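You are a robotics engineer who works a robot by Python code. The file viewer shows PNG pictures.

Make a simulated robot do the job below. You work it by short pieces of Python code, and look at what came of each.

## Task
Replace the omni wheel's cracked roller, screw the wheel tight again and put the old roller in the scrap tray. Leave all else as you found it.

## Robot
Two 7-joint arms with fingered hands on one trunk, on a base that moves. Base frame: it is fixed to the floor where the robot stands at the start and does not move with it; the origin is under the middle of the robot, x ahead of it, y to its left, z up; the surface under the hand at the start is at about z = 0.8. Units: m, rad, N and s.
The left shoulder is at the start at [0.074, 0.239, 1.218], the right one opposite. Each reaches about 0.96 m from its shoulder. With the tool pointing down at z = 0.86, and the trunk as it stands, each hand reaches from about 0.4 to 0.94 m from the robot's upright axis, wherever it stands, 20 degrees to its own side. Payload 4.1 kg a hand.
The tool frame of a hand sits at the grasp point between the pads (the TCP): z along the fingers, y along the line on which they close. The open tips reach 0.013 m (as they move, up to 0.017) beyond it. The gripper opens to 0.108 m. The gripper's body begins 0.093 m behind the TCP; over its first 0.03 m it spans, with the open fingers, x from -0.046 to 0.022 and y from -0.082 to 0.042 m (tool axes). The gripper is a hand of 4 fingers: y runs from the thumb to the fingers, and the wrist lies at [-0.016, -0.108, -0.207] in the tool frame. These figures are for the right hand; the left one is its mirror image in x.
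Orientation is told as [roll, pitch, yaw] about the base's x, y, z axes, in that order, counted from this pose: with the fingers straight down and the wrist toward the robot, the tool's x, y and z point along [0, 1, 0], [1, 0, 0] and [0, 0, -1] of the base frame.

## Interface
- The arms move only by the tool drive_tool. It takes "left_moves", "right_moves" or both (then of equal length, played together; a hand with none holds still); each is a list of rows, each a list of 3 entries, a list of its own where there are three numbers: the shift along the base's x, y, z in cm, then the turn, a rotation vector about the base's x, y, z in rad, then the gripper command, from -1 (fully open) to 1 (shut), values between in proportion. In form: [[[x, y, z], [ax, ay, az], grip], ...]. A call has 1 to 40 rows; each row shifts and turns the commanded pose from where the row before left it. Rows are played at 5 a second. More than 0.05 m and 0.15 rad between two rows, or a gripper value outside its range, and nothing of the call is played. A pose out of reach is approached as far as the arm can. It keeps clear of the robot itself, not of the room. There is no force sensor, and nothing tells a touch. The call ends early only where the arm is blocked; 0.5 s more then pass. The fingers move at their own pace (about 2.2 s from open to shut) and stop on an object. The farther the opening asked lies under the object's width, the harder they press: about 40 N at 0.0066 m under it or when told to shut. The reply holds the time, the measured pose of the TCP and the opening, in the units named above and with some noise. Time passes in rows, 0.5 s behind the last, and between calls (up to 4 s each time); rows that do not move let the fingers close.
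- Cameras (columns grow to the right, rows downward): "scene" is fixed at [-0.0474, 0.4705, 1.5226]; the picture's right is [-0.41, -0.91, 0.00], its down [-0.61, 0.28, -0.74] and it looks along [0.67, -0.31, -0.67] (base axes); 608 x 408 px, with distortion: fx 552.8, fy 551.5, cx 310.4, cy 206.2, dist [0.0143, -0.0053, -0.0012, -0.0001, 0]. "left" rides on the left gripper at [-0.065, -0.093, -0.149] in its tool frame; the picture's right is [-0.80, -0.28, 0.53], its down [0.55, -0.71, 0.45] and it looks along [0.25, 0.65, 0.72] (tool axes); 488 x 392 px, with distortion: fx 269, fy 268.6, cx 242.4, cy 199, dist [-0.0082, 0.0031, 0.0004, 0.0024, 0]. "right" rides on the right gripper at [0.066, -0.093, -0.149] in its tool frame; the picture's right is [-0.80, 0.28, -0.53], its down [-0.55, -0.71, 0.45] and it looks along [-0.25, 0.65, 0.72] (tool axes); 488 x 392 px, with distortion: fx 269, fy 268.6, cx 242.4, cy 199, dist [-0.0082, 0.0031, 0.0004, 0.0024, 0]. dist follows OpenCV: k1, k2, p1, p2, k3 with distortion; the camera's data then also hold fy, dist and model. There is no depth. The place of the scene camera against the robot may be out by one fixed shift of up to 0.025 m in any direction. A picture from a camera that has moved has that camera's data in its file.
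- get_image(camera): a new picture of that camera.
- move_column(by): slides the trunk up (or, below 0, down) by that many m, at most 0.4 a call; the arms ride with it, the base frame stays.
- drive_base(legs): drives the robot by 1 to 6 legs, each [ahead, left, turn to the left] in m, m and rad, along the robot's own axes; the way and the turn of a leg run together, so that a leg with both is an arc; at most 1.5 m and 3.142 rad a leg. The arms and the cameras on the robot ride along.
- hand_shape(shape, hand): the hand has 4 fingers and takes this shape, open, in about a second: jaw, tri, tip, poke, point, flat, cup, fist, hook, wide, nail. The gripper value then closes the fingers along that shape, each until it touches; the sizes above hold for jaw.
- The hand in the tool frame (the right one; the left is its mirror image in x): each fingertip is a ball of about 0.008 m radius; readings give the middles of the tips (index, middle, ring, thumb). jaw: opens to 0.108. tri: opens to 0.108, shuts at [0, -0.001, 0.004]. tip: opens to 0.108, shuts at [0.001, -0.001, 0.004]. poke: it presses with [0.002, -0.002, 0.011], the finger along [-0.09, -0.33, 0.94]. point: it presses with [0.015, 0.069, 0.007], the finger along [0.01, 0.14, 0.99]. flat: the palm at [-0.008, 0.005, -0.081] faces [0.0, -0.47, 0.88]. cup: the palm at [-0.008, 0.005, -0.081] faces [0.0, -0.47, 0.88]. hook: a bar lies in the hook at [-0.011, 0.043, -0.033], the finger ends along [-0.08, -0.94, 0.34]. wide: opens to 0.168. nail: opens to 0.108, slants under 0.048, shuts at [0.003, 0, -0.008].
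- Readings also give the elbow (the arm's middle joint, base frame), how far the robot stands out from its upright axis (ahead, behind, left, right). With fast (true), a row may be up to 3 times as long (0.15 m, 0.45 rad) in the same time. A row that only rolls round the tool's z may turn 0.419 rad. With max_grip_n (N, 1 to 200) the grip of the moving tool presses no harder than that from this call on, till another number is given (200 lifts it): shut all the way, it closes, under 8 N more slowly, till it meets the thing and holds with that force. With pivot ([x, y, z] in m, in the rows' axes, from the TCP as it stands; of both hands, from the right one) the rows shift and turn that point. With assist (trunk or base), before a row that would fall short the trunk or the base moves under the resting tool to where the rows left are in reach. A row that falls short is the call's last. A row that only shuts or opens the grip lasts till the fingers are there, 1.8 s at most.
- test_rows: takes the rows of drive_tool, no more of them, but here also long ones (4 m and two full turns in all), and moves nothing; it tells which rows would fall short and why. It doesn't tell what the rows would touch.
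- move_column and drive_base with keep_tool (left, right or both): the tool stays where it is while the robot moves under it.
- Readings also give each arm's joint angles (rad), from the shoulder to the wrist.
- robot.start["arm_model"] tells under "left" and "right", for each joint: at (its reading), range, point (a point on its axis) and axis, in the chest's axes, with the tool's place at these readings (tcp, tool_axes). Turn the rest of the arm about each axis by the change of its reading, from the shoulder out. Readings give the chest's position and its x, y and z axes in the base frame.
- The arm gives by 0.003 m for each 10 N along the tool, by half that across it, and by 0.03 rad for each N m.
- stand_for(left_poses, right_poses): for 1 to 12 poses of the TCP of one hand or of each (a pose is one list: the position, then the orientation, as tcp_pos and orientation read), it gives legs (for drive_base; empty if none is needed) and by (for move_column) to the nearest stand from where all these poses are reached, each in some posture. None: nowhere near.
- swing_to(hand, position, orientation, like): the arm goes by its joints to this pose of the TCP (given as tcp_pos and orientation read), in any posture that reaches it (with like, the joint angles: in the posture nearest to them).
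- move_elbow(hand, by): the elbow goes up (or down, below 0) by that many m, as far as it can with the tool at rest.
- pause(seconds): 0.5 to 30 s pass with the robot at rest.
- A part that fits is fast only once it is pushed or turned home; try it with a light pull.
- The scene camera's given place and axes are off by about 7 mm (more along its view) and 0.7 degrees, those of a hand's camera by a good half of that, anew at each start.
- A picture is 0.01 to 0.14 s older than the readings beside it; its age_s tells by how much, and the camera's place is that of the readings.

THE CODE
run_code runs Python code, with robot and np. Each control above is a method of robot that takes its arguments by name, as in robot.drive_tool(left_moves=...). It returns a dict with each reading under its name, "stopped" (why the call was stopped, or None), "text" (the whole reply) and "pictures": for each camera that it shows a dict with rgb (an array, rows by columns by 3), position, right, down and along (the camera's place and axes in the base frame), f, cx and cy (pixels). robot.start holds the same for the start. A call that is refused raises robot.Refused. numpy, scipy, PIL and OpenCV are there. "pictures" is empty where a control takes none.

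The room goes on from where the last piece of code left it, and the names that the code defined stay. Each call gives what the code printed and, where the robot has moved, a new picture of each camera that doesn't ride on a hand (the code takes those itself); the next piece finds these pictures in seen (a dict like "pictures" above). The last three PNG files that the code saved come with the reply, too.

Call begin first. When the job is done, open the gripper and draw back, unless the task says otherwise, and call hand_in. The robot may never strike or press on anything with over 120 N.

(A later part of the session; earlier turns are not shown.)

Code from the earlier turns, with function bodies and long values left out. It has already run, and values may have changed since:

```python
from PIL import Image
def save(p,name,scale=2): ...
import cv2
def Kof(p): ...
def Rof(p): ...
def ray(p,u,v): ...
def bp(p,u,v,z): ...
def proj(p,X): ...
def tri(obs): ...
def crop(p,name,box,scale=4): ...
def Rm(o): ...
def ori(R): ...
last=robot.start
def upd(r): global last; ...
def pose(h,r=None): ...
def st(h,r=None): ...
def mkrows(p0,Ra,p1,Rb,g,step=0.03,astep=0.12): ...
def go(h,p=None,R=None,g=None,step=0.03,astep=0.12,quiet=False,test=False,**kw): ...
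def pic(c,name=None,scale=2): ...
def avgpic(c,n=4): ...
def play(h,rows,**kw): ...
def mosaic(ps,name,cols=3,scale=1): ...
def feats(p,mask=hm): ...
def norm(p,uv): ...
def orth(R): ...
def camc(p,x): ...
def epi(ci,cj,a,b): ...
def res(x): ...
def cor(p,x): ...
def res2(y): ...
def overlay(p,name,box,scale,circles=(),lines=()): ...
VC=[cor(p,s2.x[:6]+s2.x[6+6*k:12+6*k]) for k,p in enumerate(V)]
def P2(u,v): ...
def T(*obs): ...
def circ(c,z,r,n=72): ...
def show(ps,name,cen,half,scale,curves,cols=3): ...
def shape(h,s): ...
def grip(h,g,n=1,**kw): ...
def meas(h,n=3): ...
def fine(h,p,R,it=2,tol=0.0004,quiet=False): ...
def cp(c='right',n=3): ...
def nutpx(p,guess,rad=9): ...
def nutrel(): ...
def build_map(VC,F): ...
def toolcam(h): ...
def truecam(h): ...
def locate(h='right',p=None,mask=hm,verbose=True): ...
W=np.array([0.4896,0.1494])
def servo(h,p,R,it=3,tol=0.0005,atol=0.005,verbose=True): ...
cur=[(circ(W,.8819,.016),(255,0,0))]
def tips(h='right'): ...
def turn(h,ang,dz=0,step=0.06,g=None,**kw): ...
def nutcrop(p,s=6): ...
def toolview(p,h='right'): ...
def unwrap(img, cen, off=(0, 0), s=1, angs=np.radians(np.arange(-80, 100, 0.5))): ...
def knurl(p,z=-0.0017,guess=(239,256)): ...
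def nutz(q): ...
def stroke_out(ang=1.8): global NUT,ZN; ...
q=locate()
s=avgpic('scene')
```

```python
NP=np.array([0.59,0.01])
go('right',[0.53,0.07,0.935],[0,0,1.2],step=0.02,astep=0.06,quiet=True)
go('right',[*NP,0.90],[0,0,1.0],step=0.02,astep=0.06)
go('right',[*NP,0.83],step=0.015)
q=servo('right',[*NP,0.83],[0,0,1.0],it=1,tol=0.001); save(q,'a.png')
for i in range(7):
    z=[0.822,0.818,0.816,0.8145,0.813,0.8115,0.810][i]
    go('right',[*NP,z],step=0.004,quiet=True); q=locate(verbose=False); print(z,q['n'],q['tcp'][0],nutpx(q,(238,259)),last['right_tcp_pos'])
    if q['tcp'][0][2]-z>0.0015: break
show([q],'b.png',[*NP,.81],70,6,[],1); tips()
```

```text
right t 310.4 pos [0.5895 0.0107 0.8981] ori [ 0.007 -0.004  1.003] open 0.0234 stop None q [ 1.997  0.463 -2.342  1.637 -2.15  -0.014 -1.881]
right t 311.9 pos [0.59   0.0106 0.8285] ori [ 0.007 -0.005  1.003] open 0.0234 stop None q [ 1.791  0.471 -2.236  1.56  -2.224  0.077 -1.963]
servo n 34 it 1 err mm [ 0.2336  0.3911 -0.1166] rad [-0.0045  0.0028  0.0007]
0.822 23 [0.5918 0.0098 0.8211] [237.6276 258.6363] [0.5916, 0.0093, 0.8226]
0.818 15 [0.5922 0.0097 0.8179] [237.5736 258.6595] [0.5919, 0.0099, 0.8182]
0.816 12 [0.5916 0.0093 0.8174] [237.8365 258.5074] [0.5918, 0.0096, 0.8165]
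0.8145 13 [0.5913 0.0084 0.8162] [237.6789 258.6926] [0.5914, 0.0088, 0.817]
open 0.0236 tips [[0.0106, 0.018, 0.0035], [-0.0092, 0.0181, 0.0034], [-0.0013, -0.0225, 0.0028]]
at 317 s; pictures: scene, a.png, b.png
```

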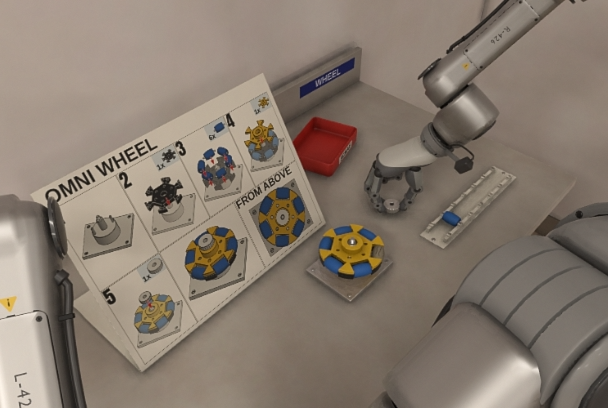

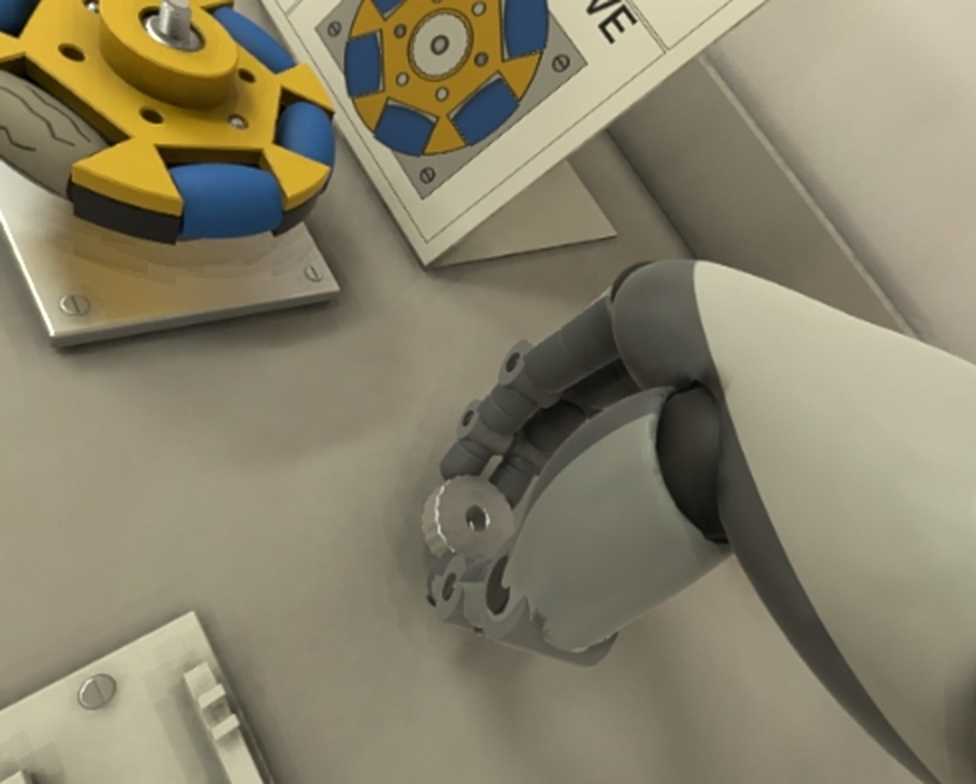

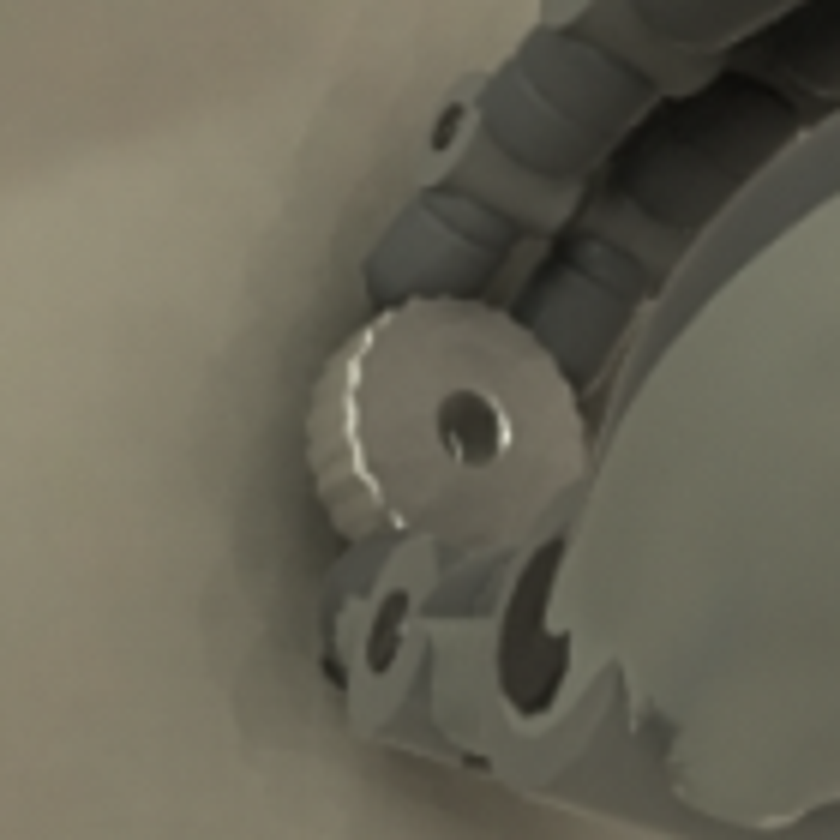

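```python
for z in [0.813,0.8115]:
    go('right',[*NP,z],step=0.004,quiet=True); q=locate(verbose=False); print(z,q['n'],q['tcp'][0],ori(q['tcp'][1]),nutpx(q,(238,259)),last['right_tcp_pos'])
show([q],'b.png',[*NP,.81],70,6,[],1); tips()
```

```text
0.813 12 [0.5917 0.0098 0.8136] [0.0041 0.0073 1.0049] [237.815  258.5435] [0.5913, 0.009, 0.8137]
0.8115 9 [0.5915 0.01   0.8142] [-0.0057  0.0075  1.0022] [238.0149 258.6165] [0.5916, 0.0095, 0.8129]
open 0.0242 tips [[0.0097, 0.0173, 0.0038], [-0.0092, 0.0181, 0.0034], [-0.0013, -0.0225, 0.0028]]
at 318 s; pictures: scene, b.png
```

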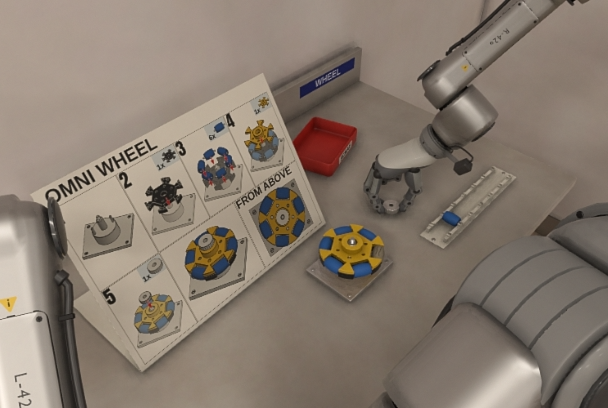

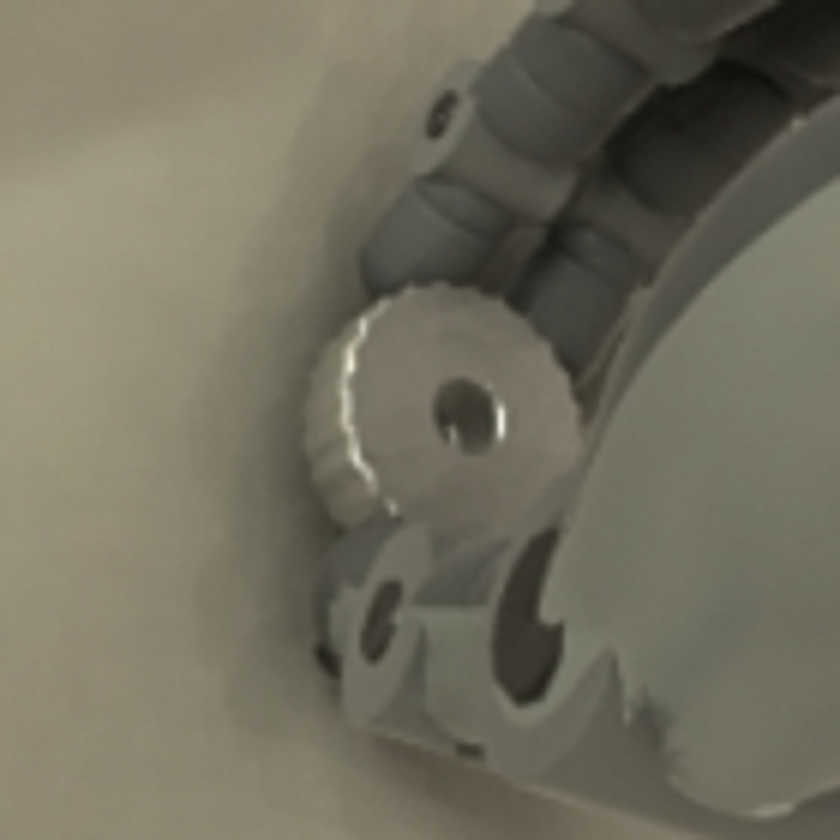

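```python
go('right',[*NP,0.810],step=0.004,quiet=True); q=locate(verbose=False); print(q['n'],q['tcp'][0],nutpx(q,(238,259)),last['right_tcp_pos'])
go('right',[*NP,0.8115],step=0.004,quiet=True)
grip('right',0.45,2); grip('right',0.3,1); grip('right',0.05,2)
q=locate(); show([q],'a.png',[*NP,.81],70,6,[],1); NV=[q]
go('right',[*NP,0.83],step=0.008,quiet=True)
go('right',[*NP,0.90],step=0.02,quiet=True); robot.pause(seconds=.5); q=locate(); NV.append(q); save(q,'b.png')
```

```text
8 [0.5914 0.0096 0.8142] [238.0387 258.5503] [0.5915, 0.0095, 0.8128]
loc n 6 rms 0.24 tcp [0.5914 0.0098 0.8135] ori [-0.0032  0.0052  1.004 ] read [0.5911 0.0094 0.8137] [-0.003  0.006  1.002]
loc n 163 rms 0.33 tcp [0.5902 0.0096 0.9   ] ori [0.0003 0.006  1.0054] read [0.5901 0.0093 0.8997] [-0.004  0.005  1.002]
at 325 s; pictures: scene, a.png, b.png
```

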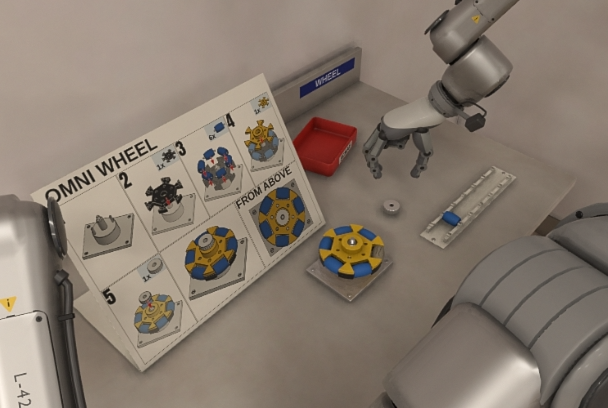

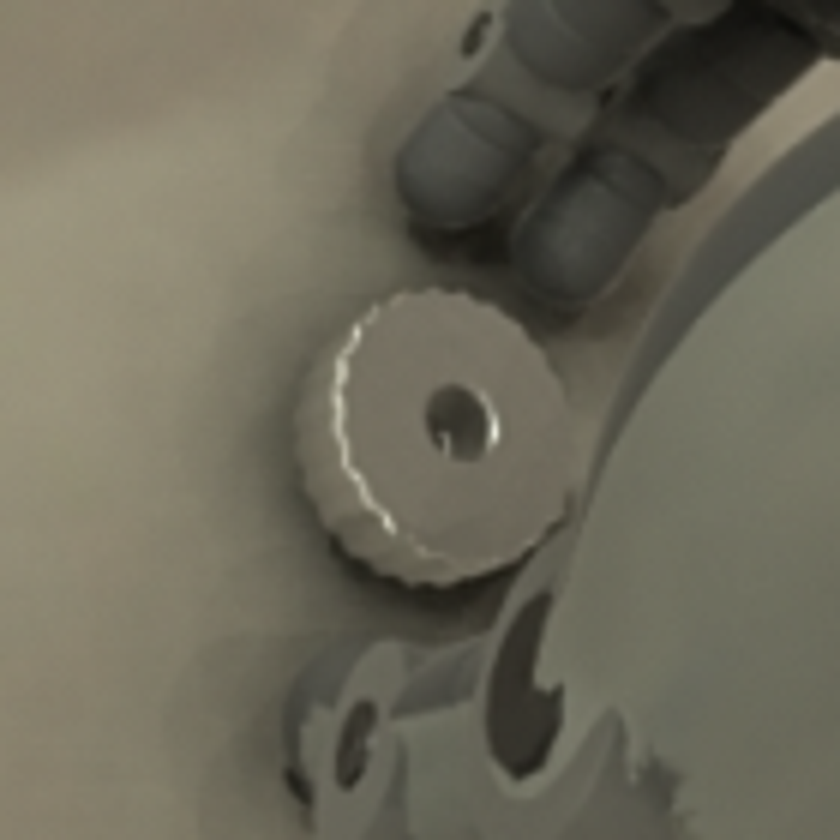

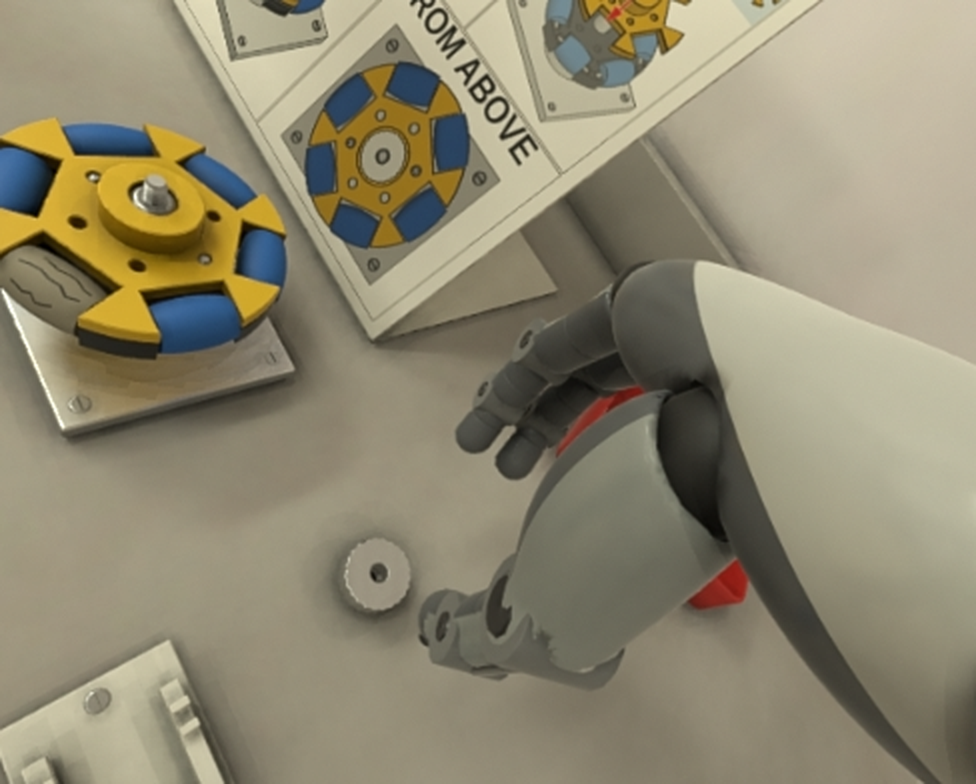

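```python
print('nut on table',tri([(q_,*nutpx(q_,g_)) for q_,g_ in zip(NV,[(238,259),(189,286)])]))
PV=[NV[1]]
go('right',[0.52,0.10,0.93],[0,0,0.2],quiet=True); robot.pause(seconds=.5); PV.append(locate())
go('right',[*W,0.92],[0,0,1.2],quiet=True); robot.pause(seconds=.5); PV.append(locate())
go('right',[*W,0.90],[0,0,0.7],g=-0.05,quiet=True); PV.append(servo('right',[*W,0.90],[0,0,0.7]))
cur=[(circ(W,.8695,.0175),(255,0,0)),(circ(W,.8548,.025),(255,0,255)),(circ(W,.877,.004),(0,255,0))]
show(PV,'a.png',[*W,.865],45,6,cur,2)
```

```text
nut on table (array([0.5899, 0.008 , 0.817 ]), [array([0. , 0.1]), array([-0., -0.])])
loc n 227 rms 0.28 tcp [0.5194 0.1018 0.9296] ori [ 0.0007 -0.0029  0.2018] read [0.5186 0.1022 0.9307] [ 0.001 -0.002  0.196]
loc n 209 rms 0.25 tcp [0.4898 0.1511 0.9204] ori [0.0024 0.002  1.2041] read [0.4908 0.1496 0.9202] [-0.001  0.003  1.202]
servo n 345 it 1 err mm [ 0.1722 -0.0019 -0.1591] rad [-0.0039 -0.0002  0.0017]
at 334 s; pictures: scene, a.png
```

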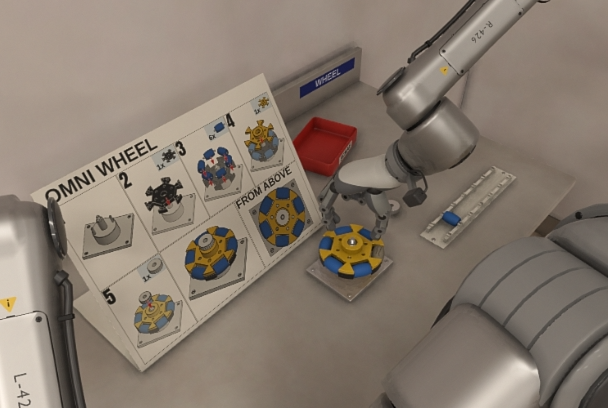

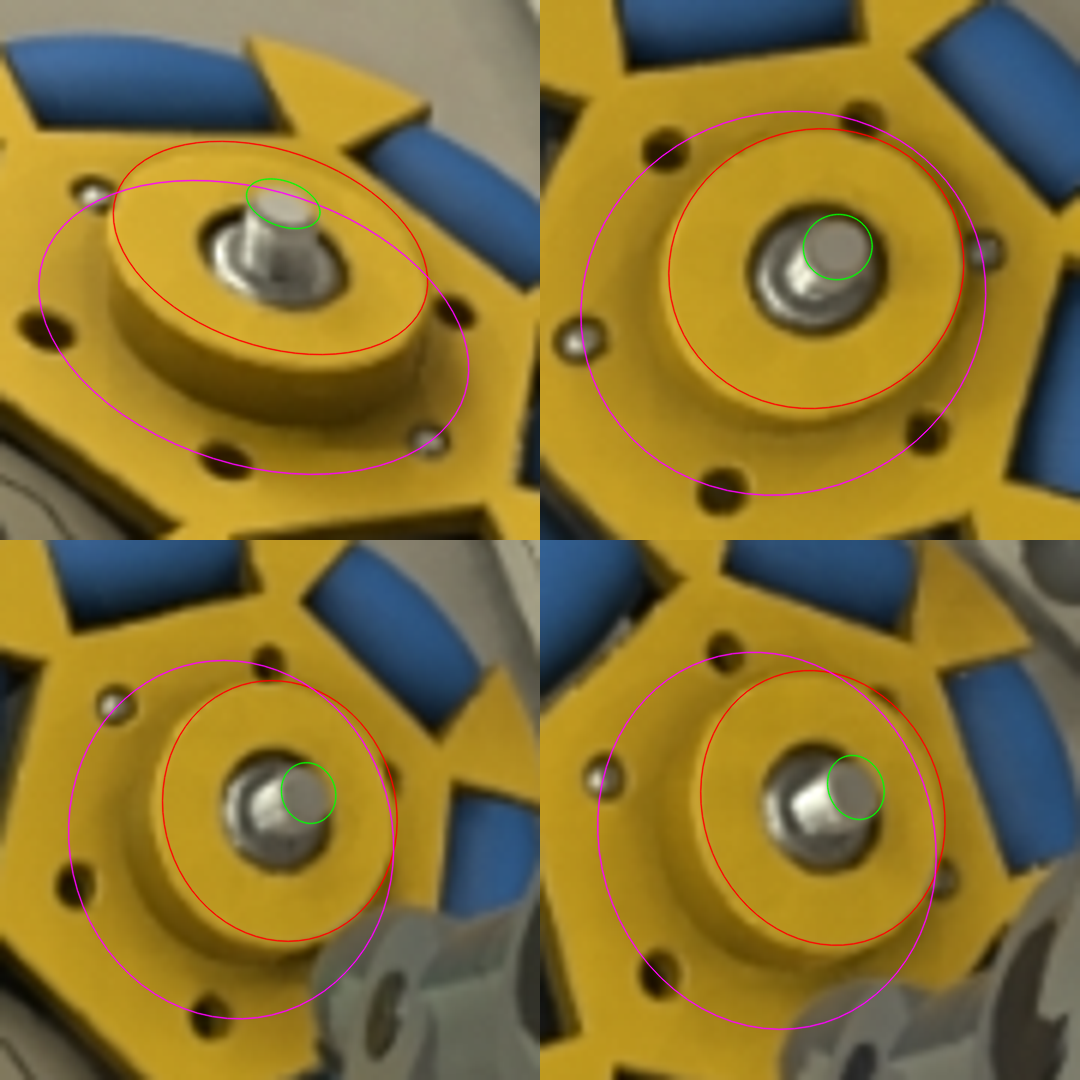

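```python
go('right',[*W,0.872],step=0.01,quiet=True); q=servo('right',[*W,0.872],[0,0,0.7])
go('right',[*W,0.8675],step=0.003,quiet=True); q=servo('right',[*W,0.8675],[0,0,0.7],it=2); G0=q
grip('right',1,2,max_grip_n=15); tips(); robot.pause(seconds=.5); G1=locate()
show([G0,G1],'a.png',[*W,.86],100,3.5,[],2)
```

```text
servo n 285 it 3 err mm [ 0.3381  0.5415 -0.1482] rad [ 0.0022 -0.001   0.0017]
servo n 256 it 2 err mm [-0.0742 -0.1276 -0.0606] rad [ 0.0039 -0.0034  0.002 ]
open 0.0376 tips [[0.009, 0.0224, 0.0041], [-0.0098, 0.028, 0.0019], [-0.0005, -0.0207, 0.0024]]
loc n 273 rms 0.31 tcp [0.4885 0.1495 0.8672] ori [ 0.0012 -0.0027  0.7021] read [0.4881 0.1504 0.8682] [-0.002 -0.003  0.7  ]
at 344 s; pictures: scene, a.png
```

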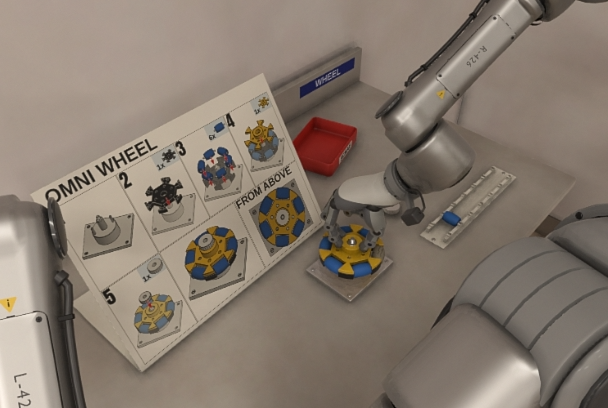

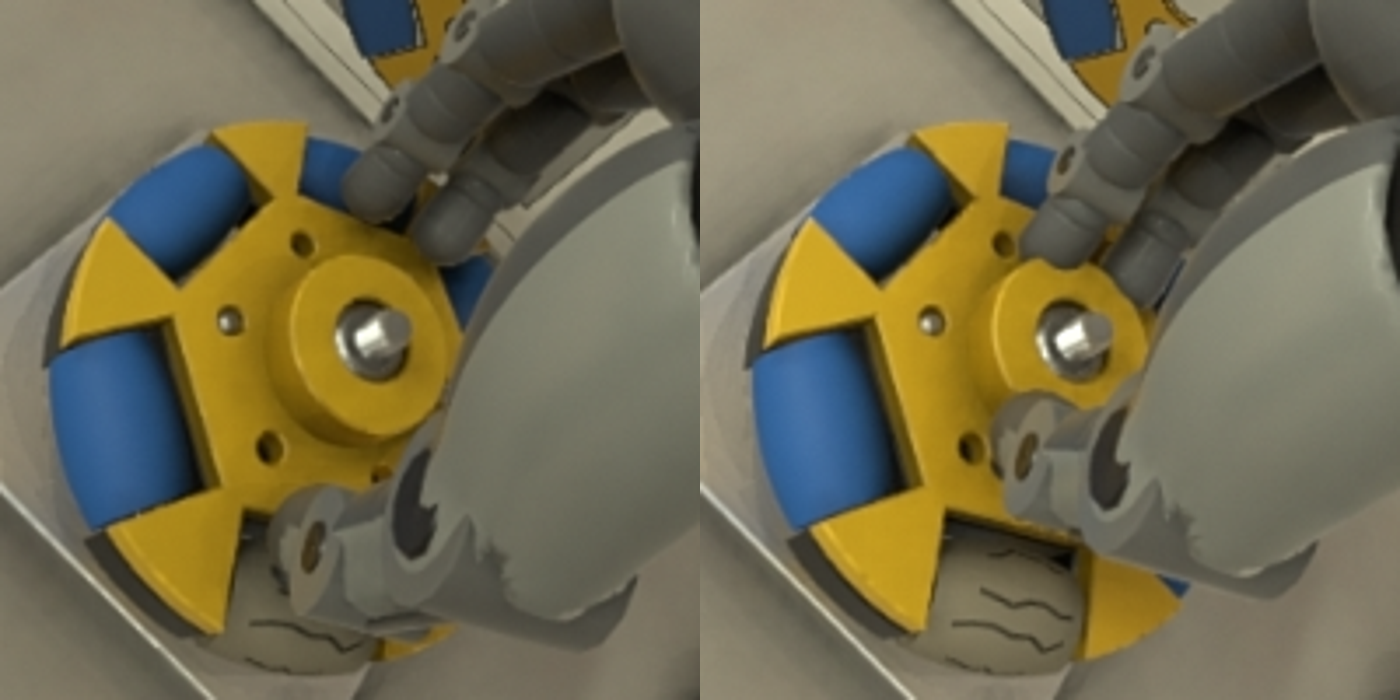

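```python
grip('right',0.2,2); tips()
go('right',[*W,0.871],step=0.003,quiet=True); tips()
go('right',[*W,0.8685],step=0.003,quiet=True); q=servo('right',[*W,0.8685],[0,0,0.7],it=2); G0=q; tips()
grip('right',1,2,max_grip_n=15); tips(); robot.pause(seconds=.5); G1=locate(); tips()
show([G0,G1],'a.png',[*W,.86],100,3.5,[],2)
```

```text
open 0.0416 tips [[0.0091, 0.0291, 0.004], [-0.0086, 0.029, 0.0042], [-0.0021, -0.0284, 0.0022]]
open 0.0427 tips [[0.0091, 0.0291, 0.004], [-0.0086, 0.029, 0.0042], [-0.0023, -0.0304, 0.003]]
servo n 247 it 2 err mm [ 0.4564  0.4891 -0.7867] rad [-0.0045  0.0014  0.0016]
open 0.0428 tips [[0.0098, 0.0295, 0.0038], [-0.0086, 0.029, 0.0042], [-0.0023, -0.0304, 0.003]]
open 0.0228 tips [[0.0084, 0.0167, 0.0036], [-0.0104, 0.0196, 0.004], [-0.0011, -0.0202, 0.0031]]
loc n 266 rms 0.32 tcp [0.49   0.1502 0.8681] ori [-0.0012 -0.0012  0.7009] read [0.4901 0.1502 0.869 ] [-0.004  0.     0.696]
open 0.0228 tips [[0.0084, 0.0167, 0.0036], [-0.0104, 0.0196, 0.004], [-0.0011, -0.0202, 0.0031]]
at 352 s; pictures: scene, a.png
```

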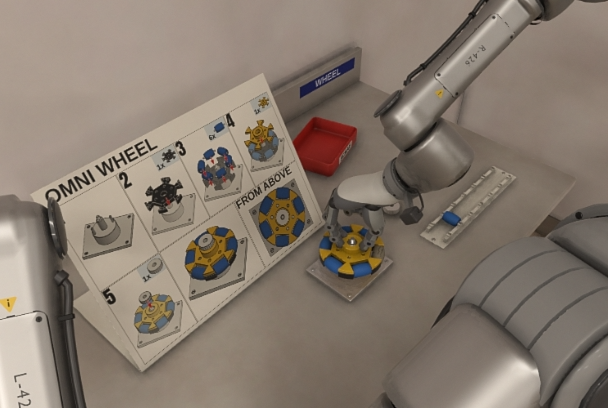

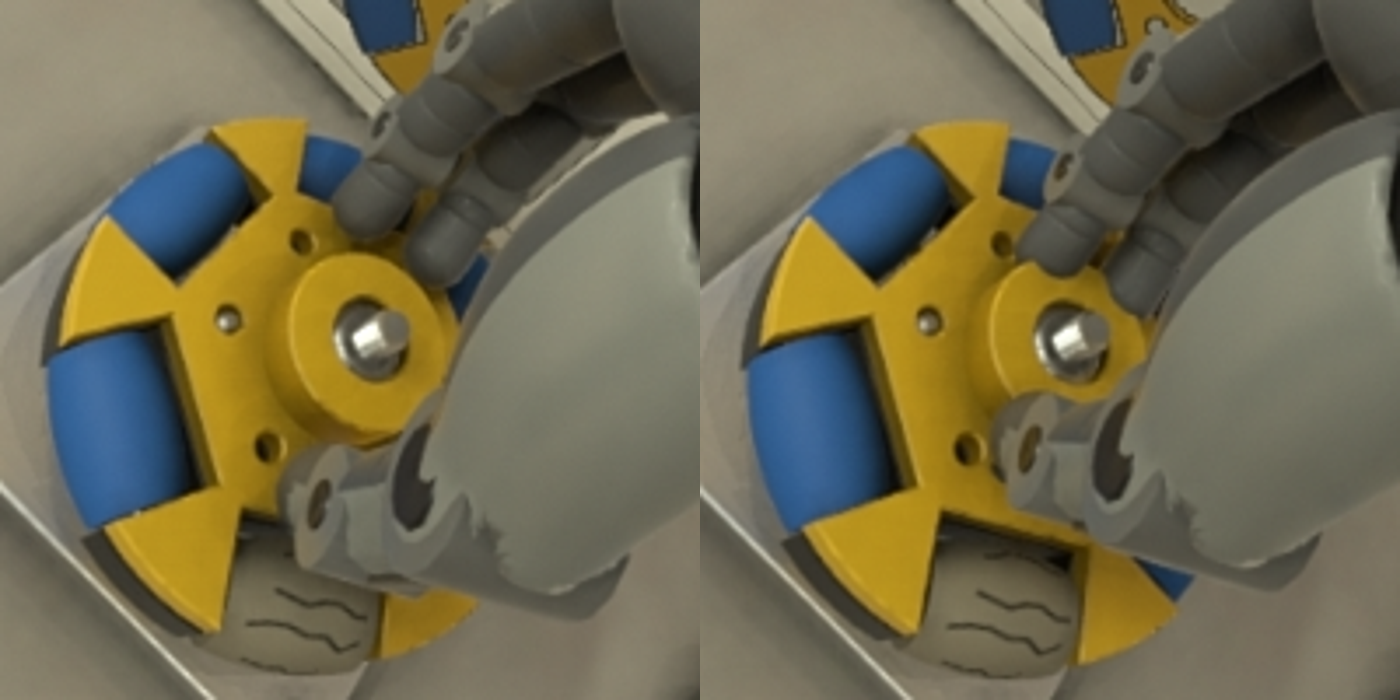

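```python
def balls(q,r=0.007,tp=None):
    tp=np.array(last['right_fingertips'])[[0,1,3]] if tp is None else tp
    X=tp@q['tcp'][1].T+q['tcp'][0]; 
    return X,[(proj(q,t)[0],269*r/((t-q['position'])@q['along']),(0,255,255)) for t in X]
X,cs=balls(G1); print(X, np.linalg.norm(X[:,:2]-W,axis=1))
overlay(G1,'a.png',(195,205,285,305),10,cs,[(proj(G1,circ(W,.867,.018)),(255,0,0)),(proj(G1,circ(W,.8548,.018)),(255,0,255))])
s=avgpic('scene',6); crop(s,'b.png',(320,195,390,270),12)
```

```text
[[0.4974 0.1674 0.8645]
 [0.5117 0.1549 0.8641]
 [0.4753 0.1364 0.865 ]] [0.0196 0.0228 0.0194]
at 352 s; pictures: a.png, b.png
```

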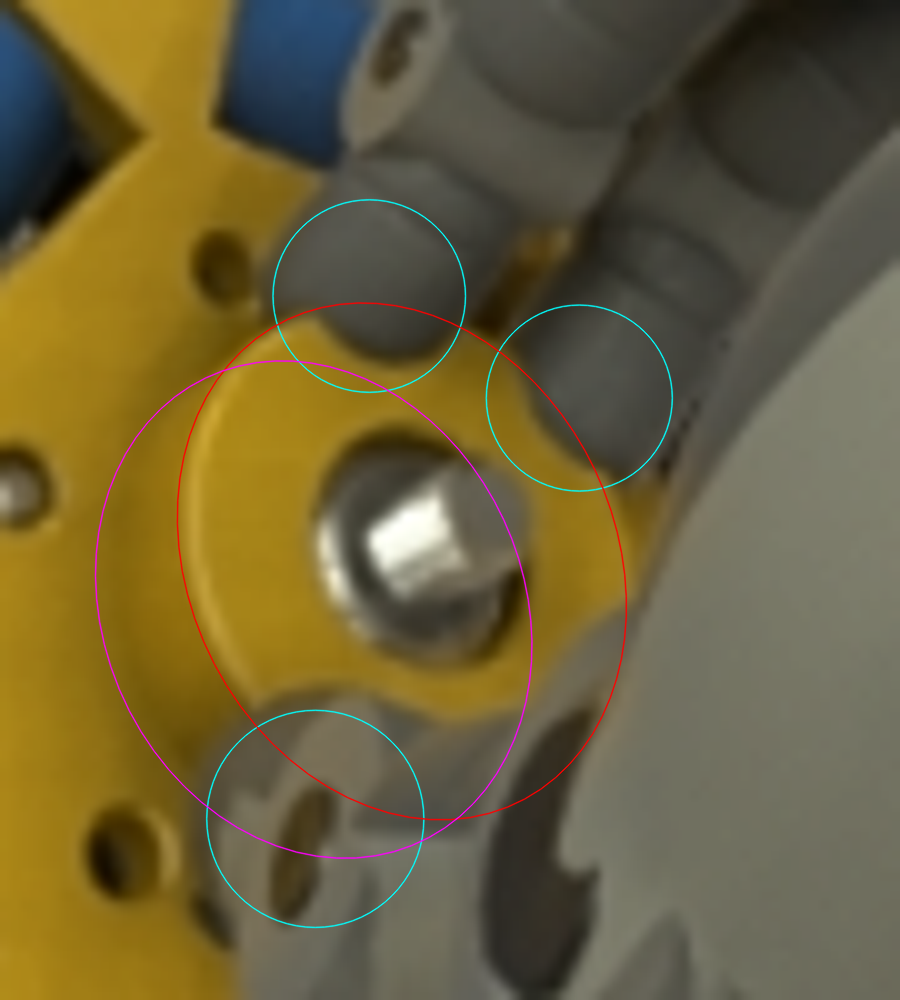

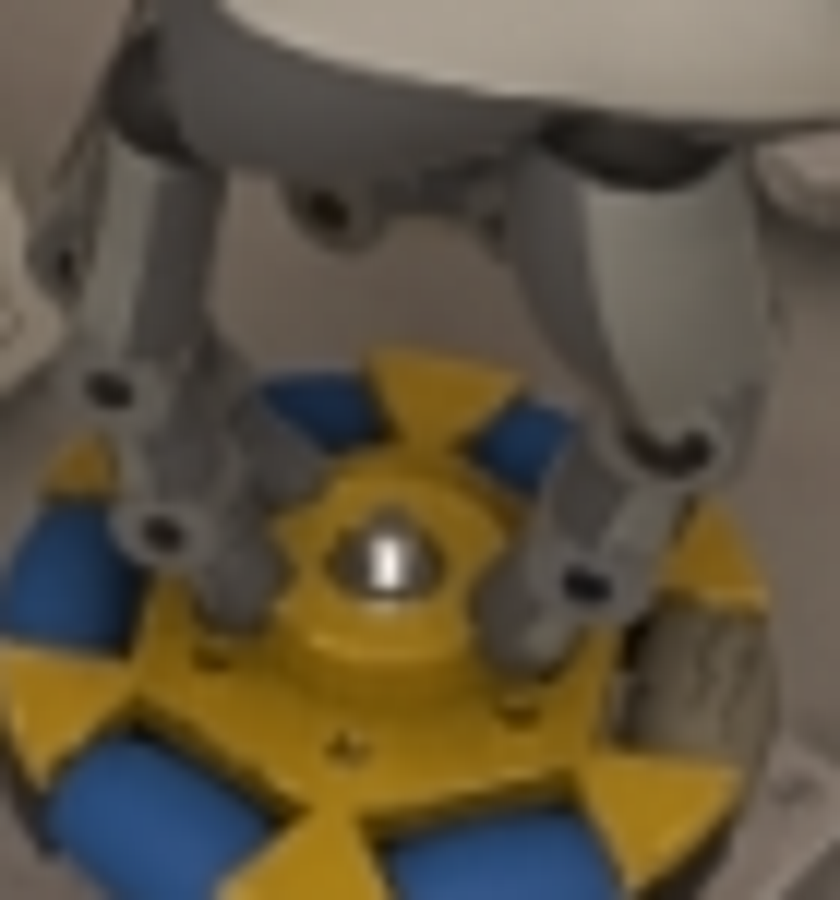

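```python
grip('right',0.25,2); tips()
go('right',[*W,0.8678],step=0.003,quiet=True); q=servo('right',[*W,0.8678],[0,0,0.7],it=2); G0=q; tips()
grip('right',1,3,max_grip_n=8); tips(); robot.pause(seconds=1); G1=locate(); tips()
X,cs=balls(G1); print(X, np.linalg.norm(X[:,:2]-W,axis=1))
r=play('right',[[[0,0,.1],[0,0,0],1.]]*4); G2=locate(); tips()
show([G1,G2],'a.png',[*W,.86],100,3.5,[],2)
```

```text
open 0.0409 tips [[0.0094, 0.0283, 0.0038], [-0.0098, 0.0277, 0.0041], [-0.0023, -0.0289, 0.0032]]
servo n 243 it 1 err mm [0.4243 0.2161 0.0674] rad [-0.0013  0.0009 -0.0012]
open 0.0409 tips [[0.0094, 0.0283, 0.0038], [-0.0098, 0.0277, 0.0041], [-0.0023, -0.0289, 0.0032]]
open 0.0259 tips [[0.0085, 0.0187, 0.0049], [-0.0093, 0.0185, 0.0054], [-0.001, -0.0234, 0.0032]]
loc n 251 rms 0.32 tcp [0.4904 0.1497 0.8677] ori [-0.0014 -0.0003  0.6988] read [0.4903 0.1495 0.8687] [-0.003  0.     0.698]
open 0.0259 tips [[0.0085, 0.0187, 0.0049], [-0.0093, 0.0185, 0.0054], [-0.001, -0.0234, 0.0032]]
[[0.4993 0.1682 0.8628]
 [0.5106 0.1544 0.8624]
 [0.4731 0.1338 0.8645]] [0.0211 0.0216 0.0226]
loc n 267 rms 0.31 tcp [0.4904 0.1498 0.8707] ori [-0.0003  0.0011  0.6991] read [0.4902 0.1515 0.8706] [-0.003  0.002  0.698]
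open 0.0249 tips [[0.0092, 0.018, 0.0039], [-0.0099, 0.0187, 0.0054], [-0.0015, -0.022, 0.0028]]
at 359 s; pictures: scene, a.png
```

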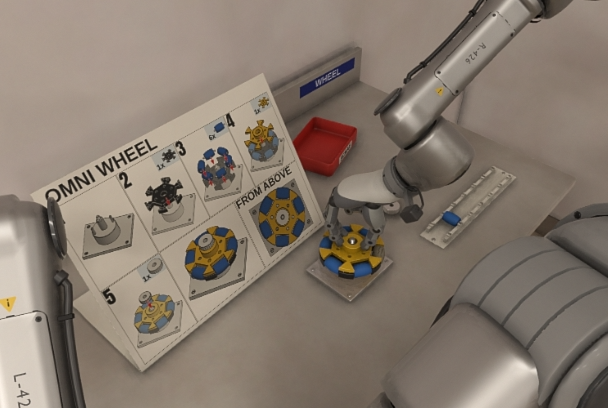

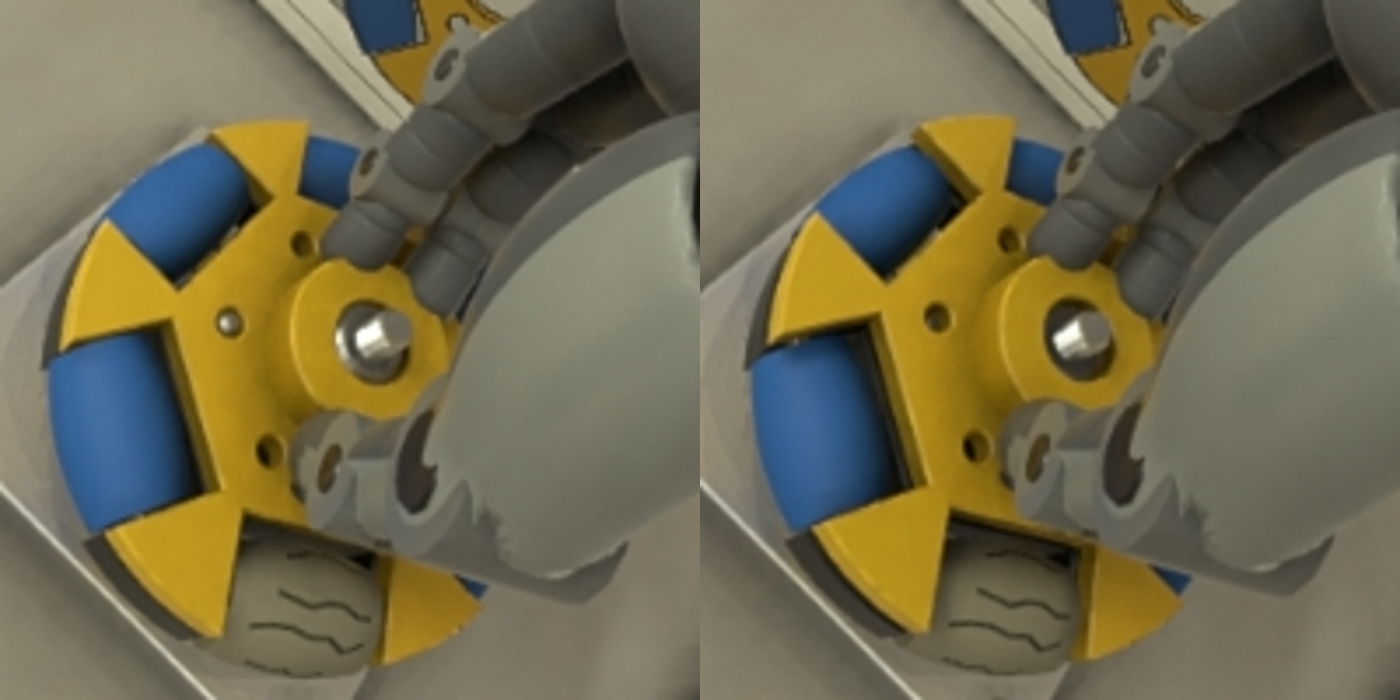

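```python
GS=[G1,G2]
for k in range(3):
    r=play('right',[[[0,0,.2],[0,0,0],1.]]*5); GS.append(locate()); tips()
r=play('right',[[[0,0,.5],[0,0,0],1.]]*4); robot.pause(seconds=.5); GS.append(locate()); tips()
mosaic([overlay(p,None,(140,180,330,370),3) for p in GS],'a.png',3,1)
```

```text
loc n 292 rms 0.31 tcp [0.4903 0.15   0.8815] ori [-0.0017 -0.0008  0.6974] read [0.4901 0.1508 0.8818] [-0.002 -0.001  0.694]
open 0.0242 tips [[0.0092, 0.018, 0.0039], [-0.0099, 0.0187, 0.0054], [-0.0015, -0.022, 0.0028]]
loc n 334 rms 0.28 tcp [0.4899 0.1496 0.8925] ori [-0.0007 -0.0001  0.6979] read [0.4896 0.1496 0.8934] [-0.005  0.002  0.696]
open 0.0257 tips [[0.0096, 0.0164, 0.0037], [-0.0102, 0.0179, 0.0049], [-0.0016, -0.0231, 0.0024]]
loc n 351 rms 0.25 tcp [0.4893 0.1487 0.9014] ori [-0.0015 -0.0004  0.6985] read [0.489  0.1484 0.9023] [-0.005  0.002  0.696]
open 0.0257 tips [[0.0096, 0.0164, 0.0037], [-0.0102, 0.0179, 0.0049], [-0.0016, -0.0231, 0.0024]]
loc n 369 rms 0.23 tcp [0.4883 0.1492 0.9216] ori [-0.0015  0.0015  0.6968] read [0.489  0.1489 0.9224] [-0.004  0.001  0.694]
open 0.0253 tips [[0.0096, 0.0164, 0.0037], [-0.0102, 0.0179, 0.0049], [-0.0016, -0.0231, 0.0024]]
at 365 s; pictures: scene, a.png
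```

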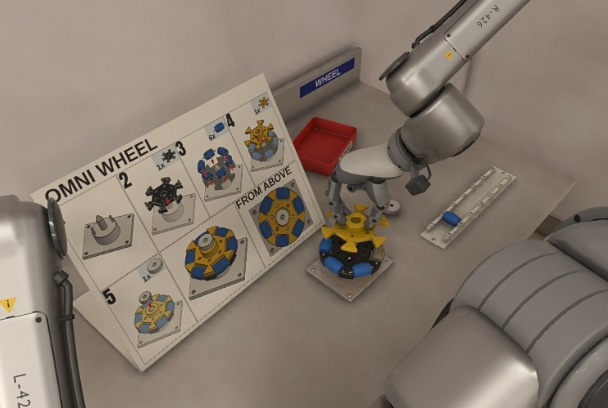

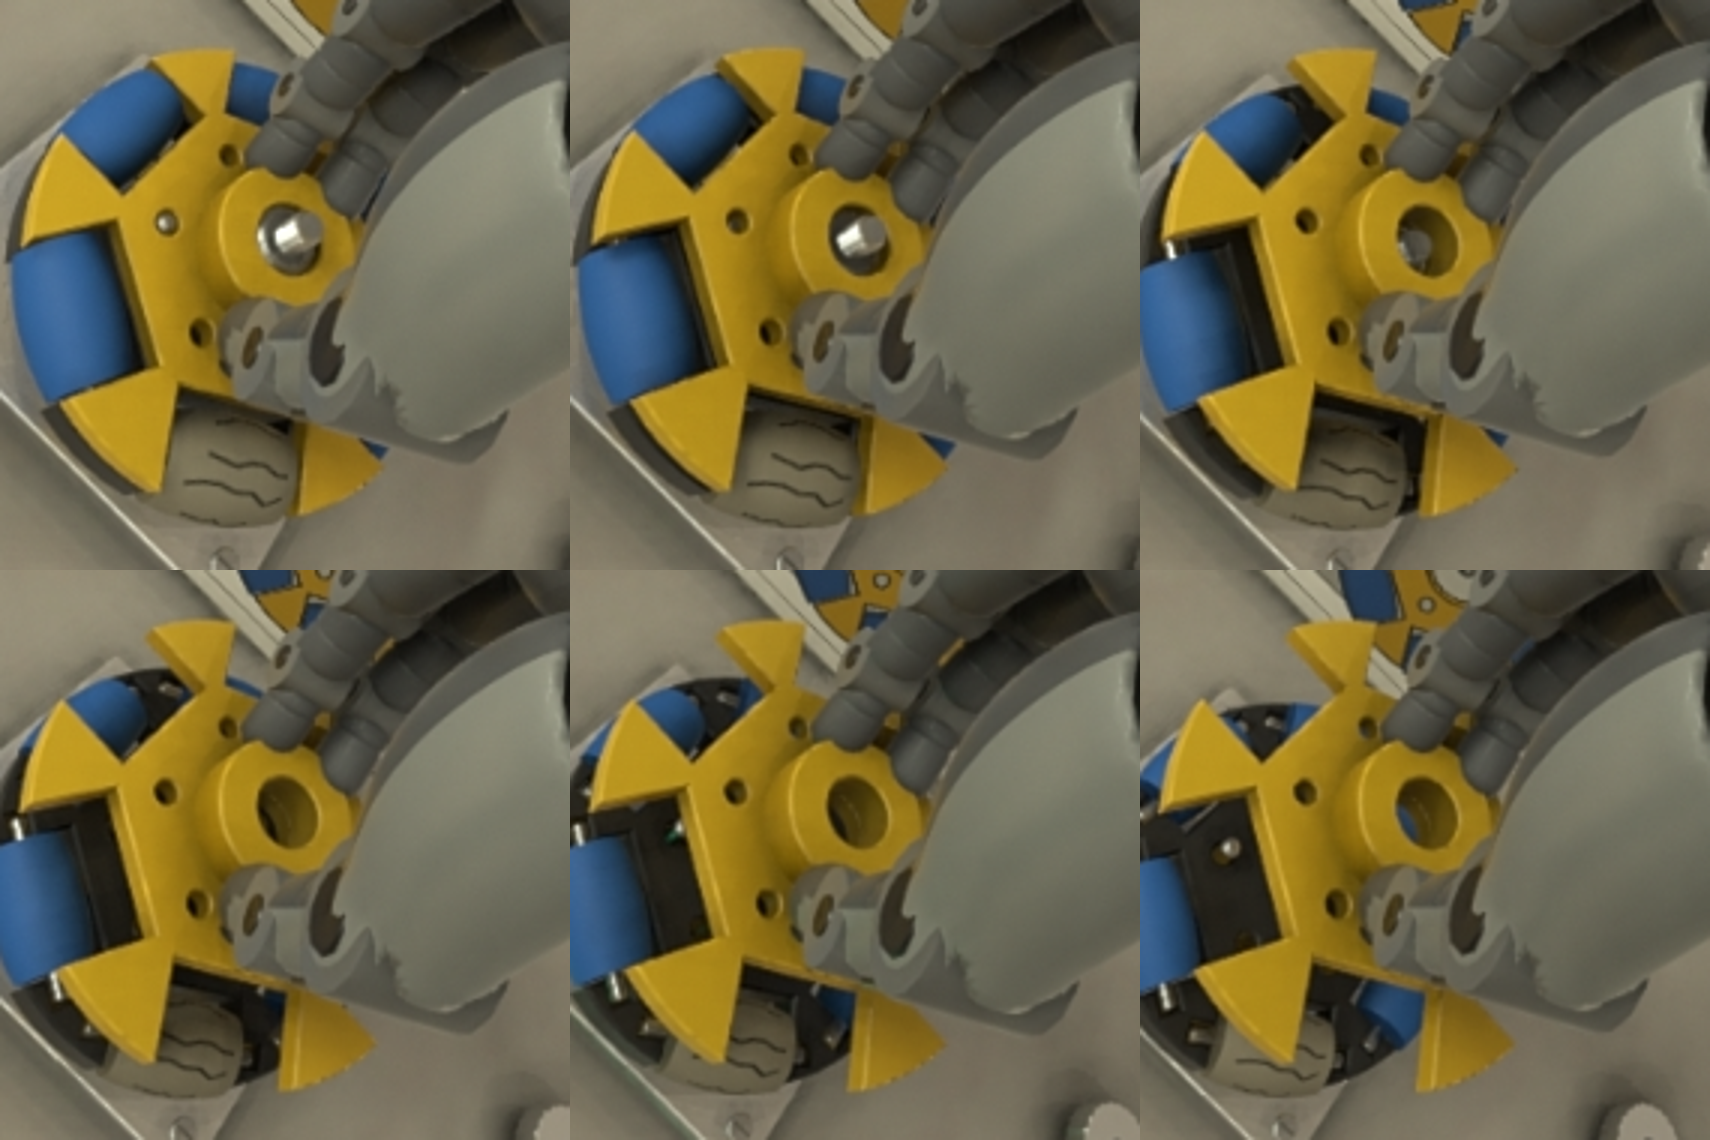

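```python
for uv in [(360,189),(492,232),(509,313),(362,278)]: print('tray rim',bp(VC[0],*P2(*uv),.8364))
for uv in [(226,569),(188,664),(593,743)]: print('rack',bp(VC[0],*P2(*uv),.804))
def rectify(p,c,z,half,res,name=None):
    n=int(2*half/res); ii,jj=np.mgrid[0:n,0:n]
    X=np.c_[(c[0]+half-(ii.ravel()+.5)*res),(c[1]+half-(jj.ravel()+.5)*res),np.full(n*n,z)]
    uv=proj(p,X).reshape(n,n,2).astype(np.float32)
    im=cv2.remap(np.asarray(p['rgb']),uv[...,0],uv[...,1],cv2.INTER_CUBIC)
    if name: Image.fromarray(im).save(name)
    return im
rectify(VC[0],(0.65,-0.03),.802,0.3,0.0007,'a.png')
mosaic([rectify(p,W,.8548,0.07,0.0002) for p in (VC[1],VC[6],PV[1],PV[2])],'b.png',2,1)
```

```text
tray rim [0.8055 0.1392 0.8364]
tray rim [0.9049 0.0349 0.8364]
tray rim [ 0.8272 -0.0336  0.8364]
tray rim [0.7266 0.074  0.8364]
rack [ 0.5088 -0.0083  0.804 ]
rack [ 0.4619 -0.0284  0.804 ]
rack [ 0.5749 -0.2859  0.804 ]
at 365 s; pictures: a.png, b.png
```

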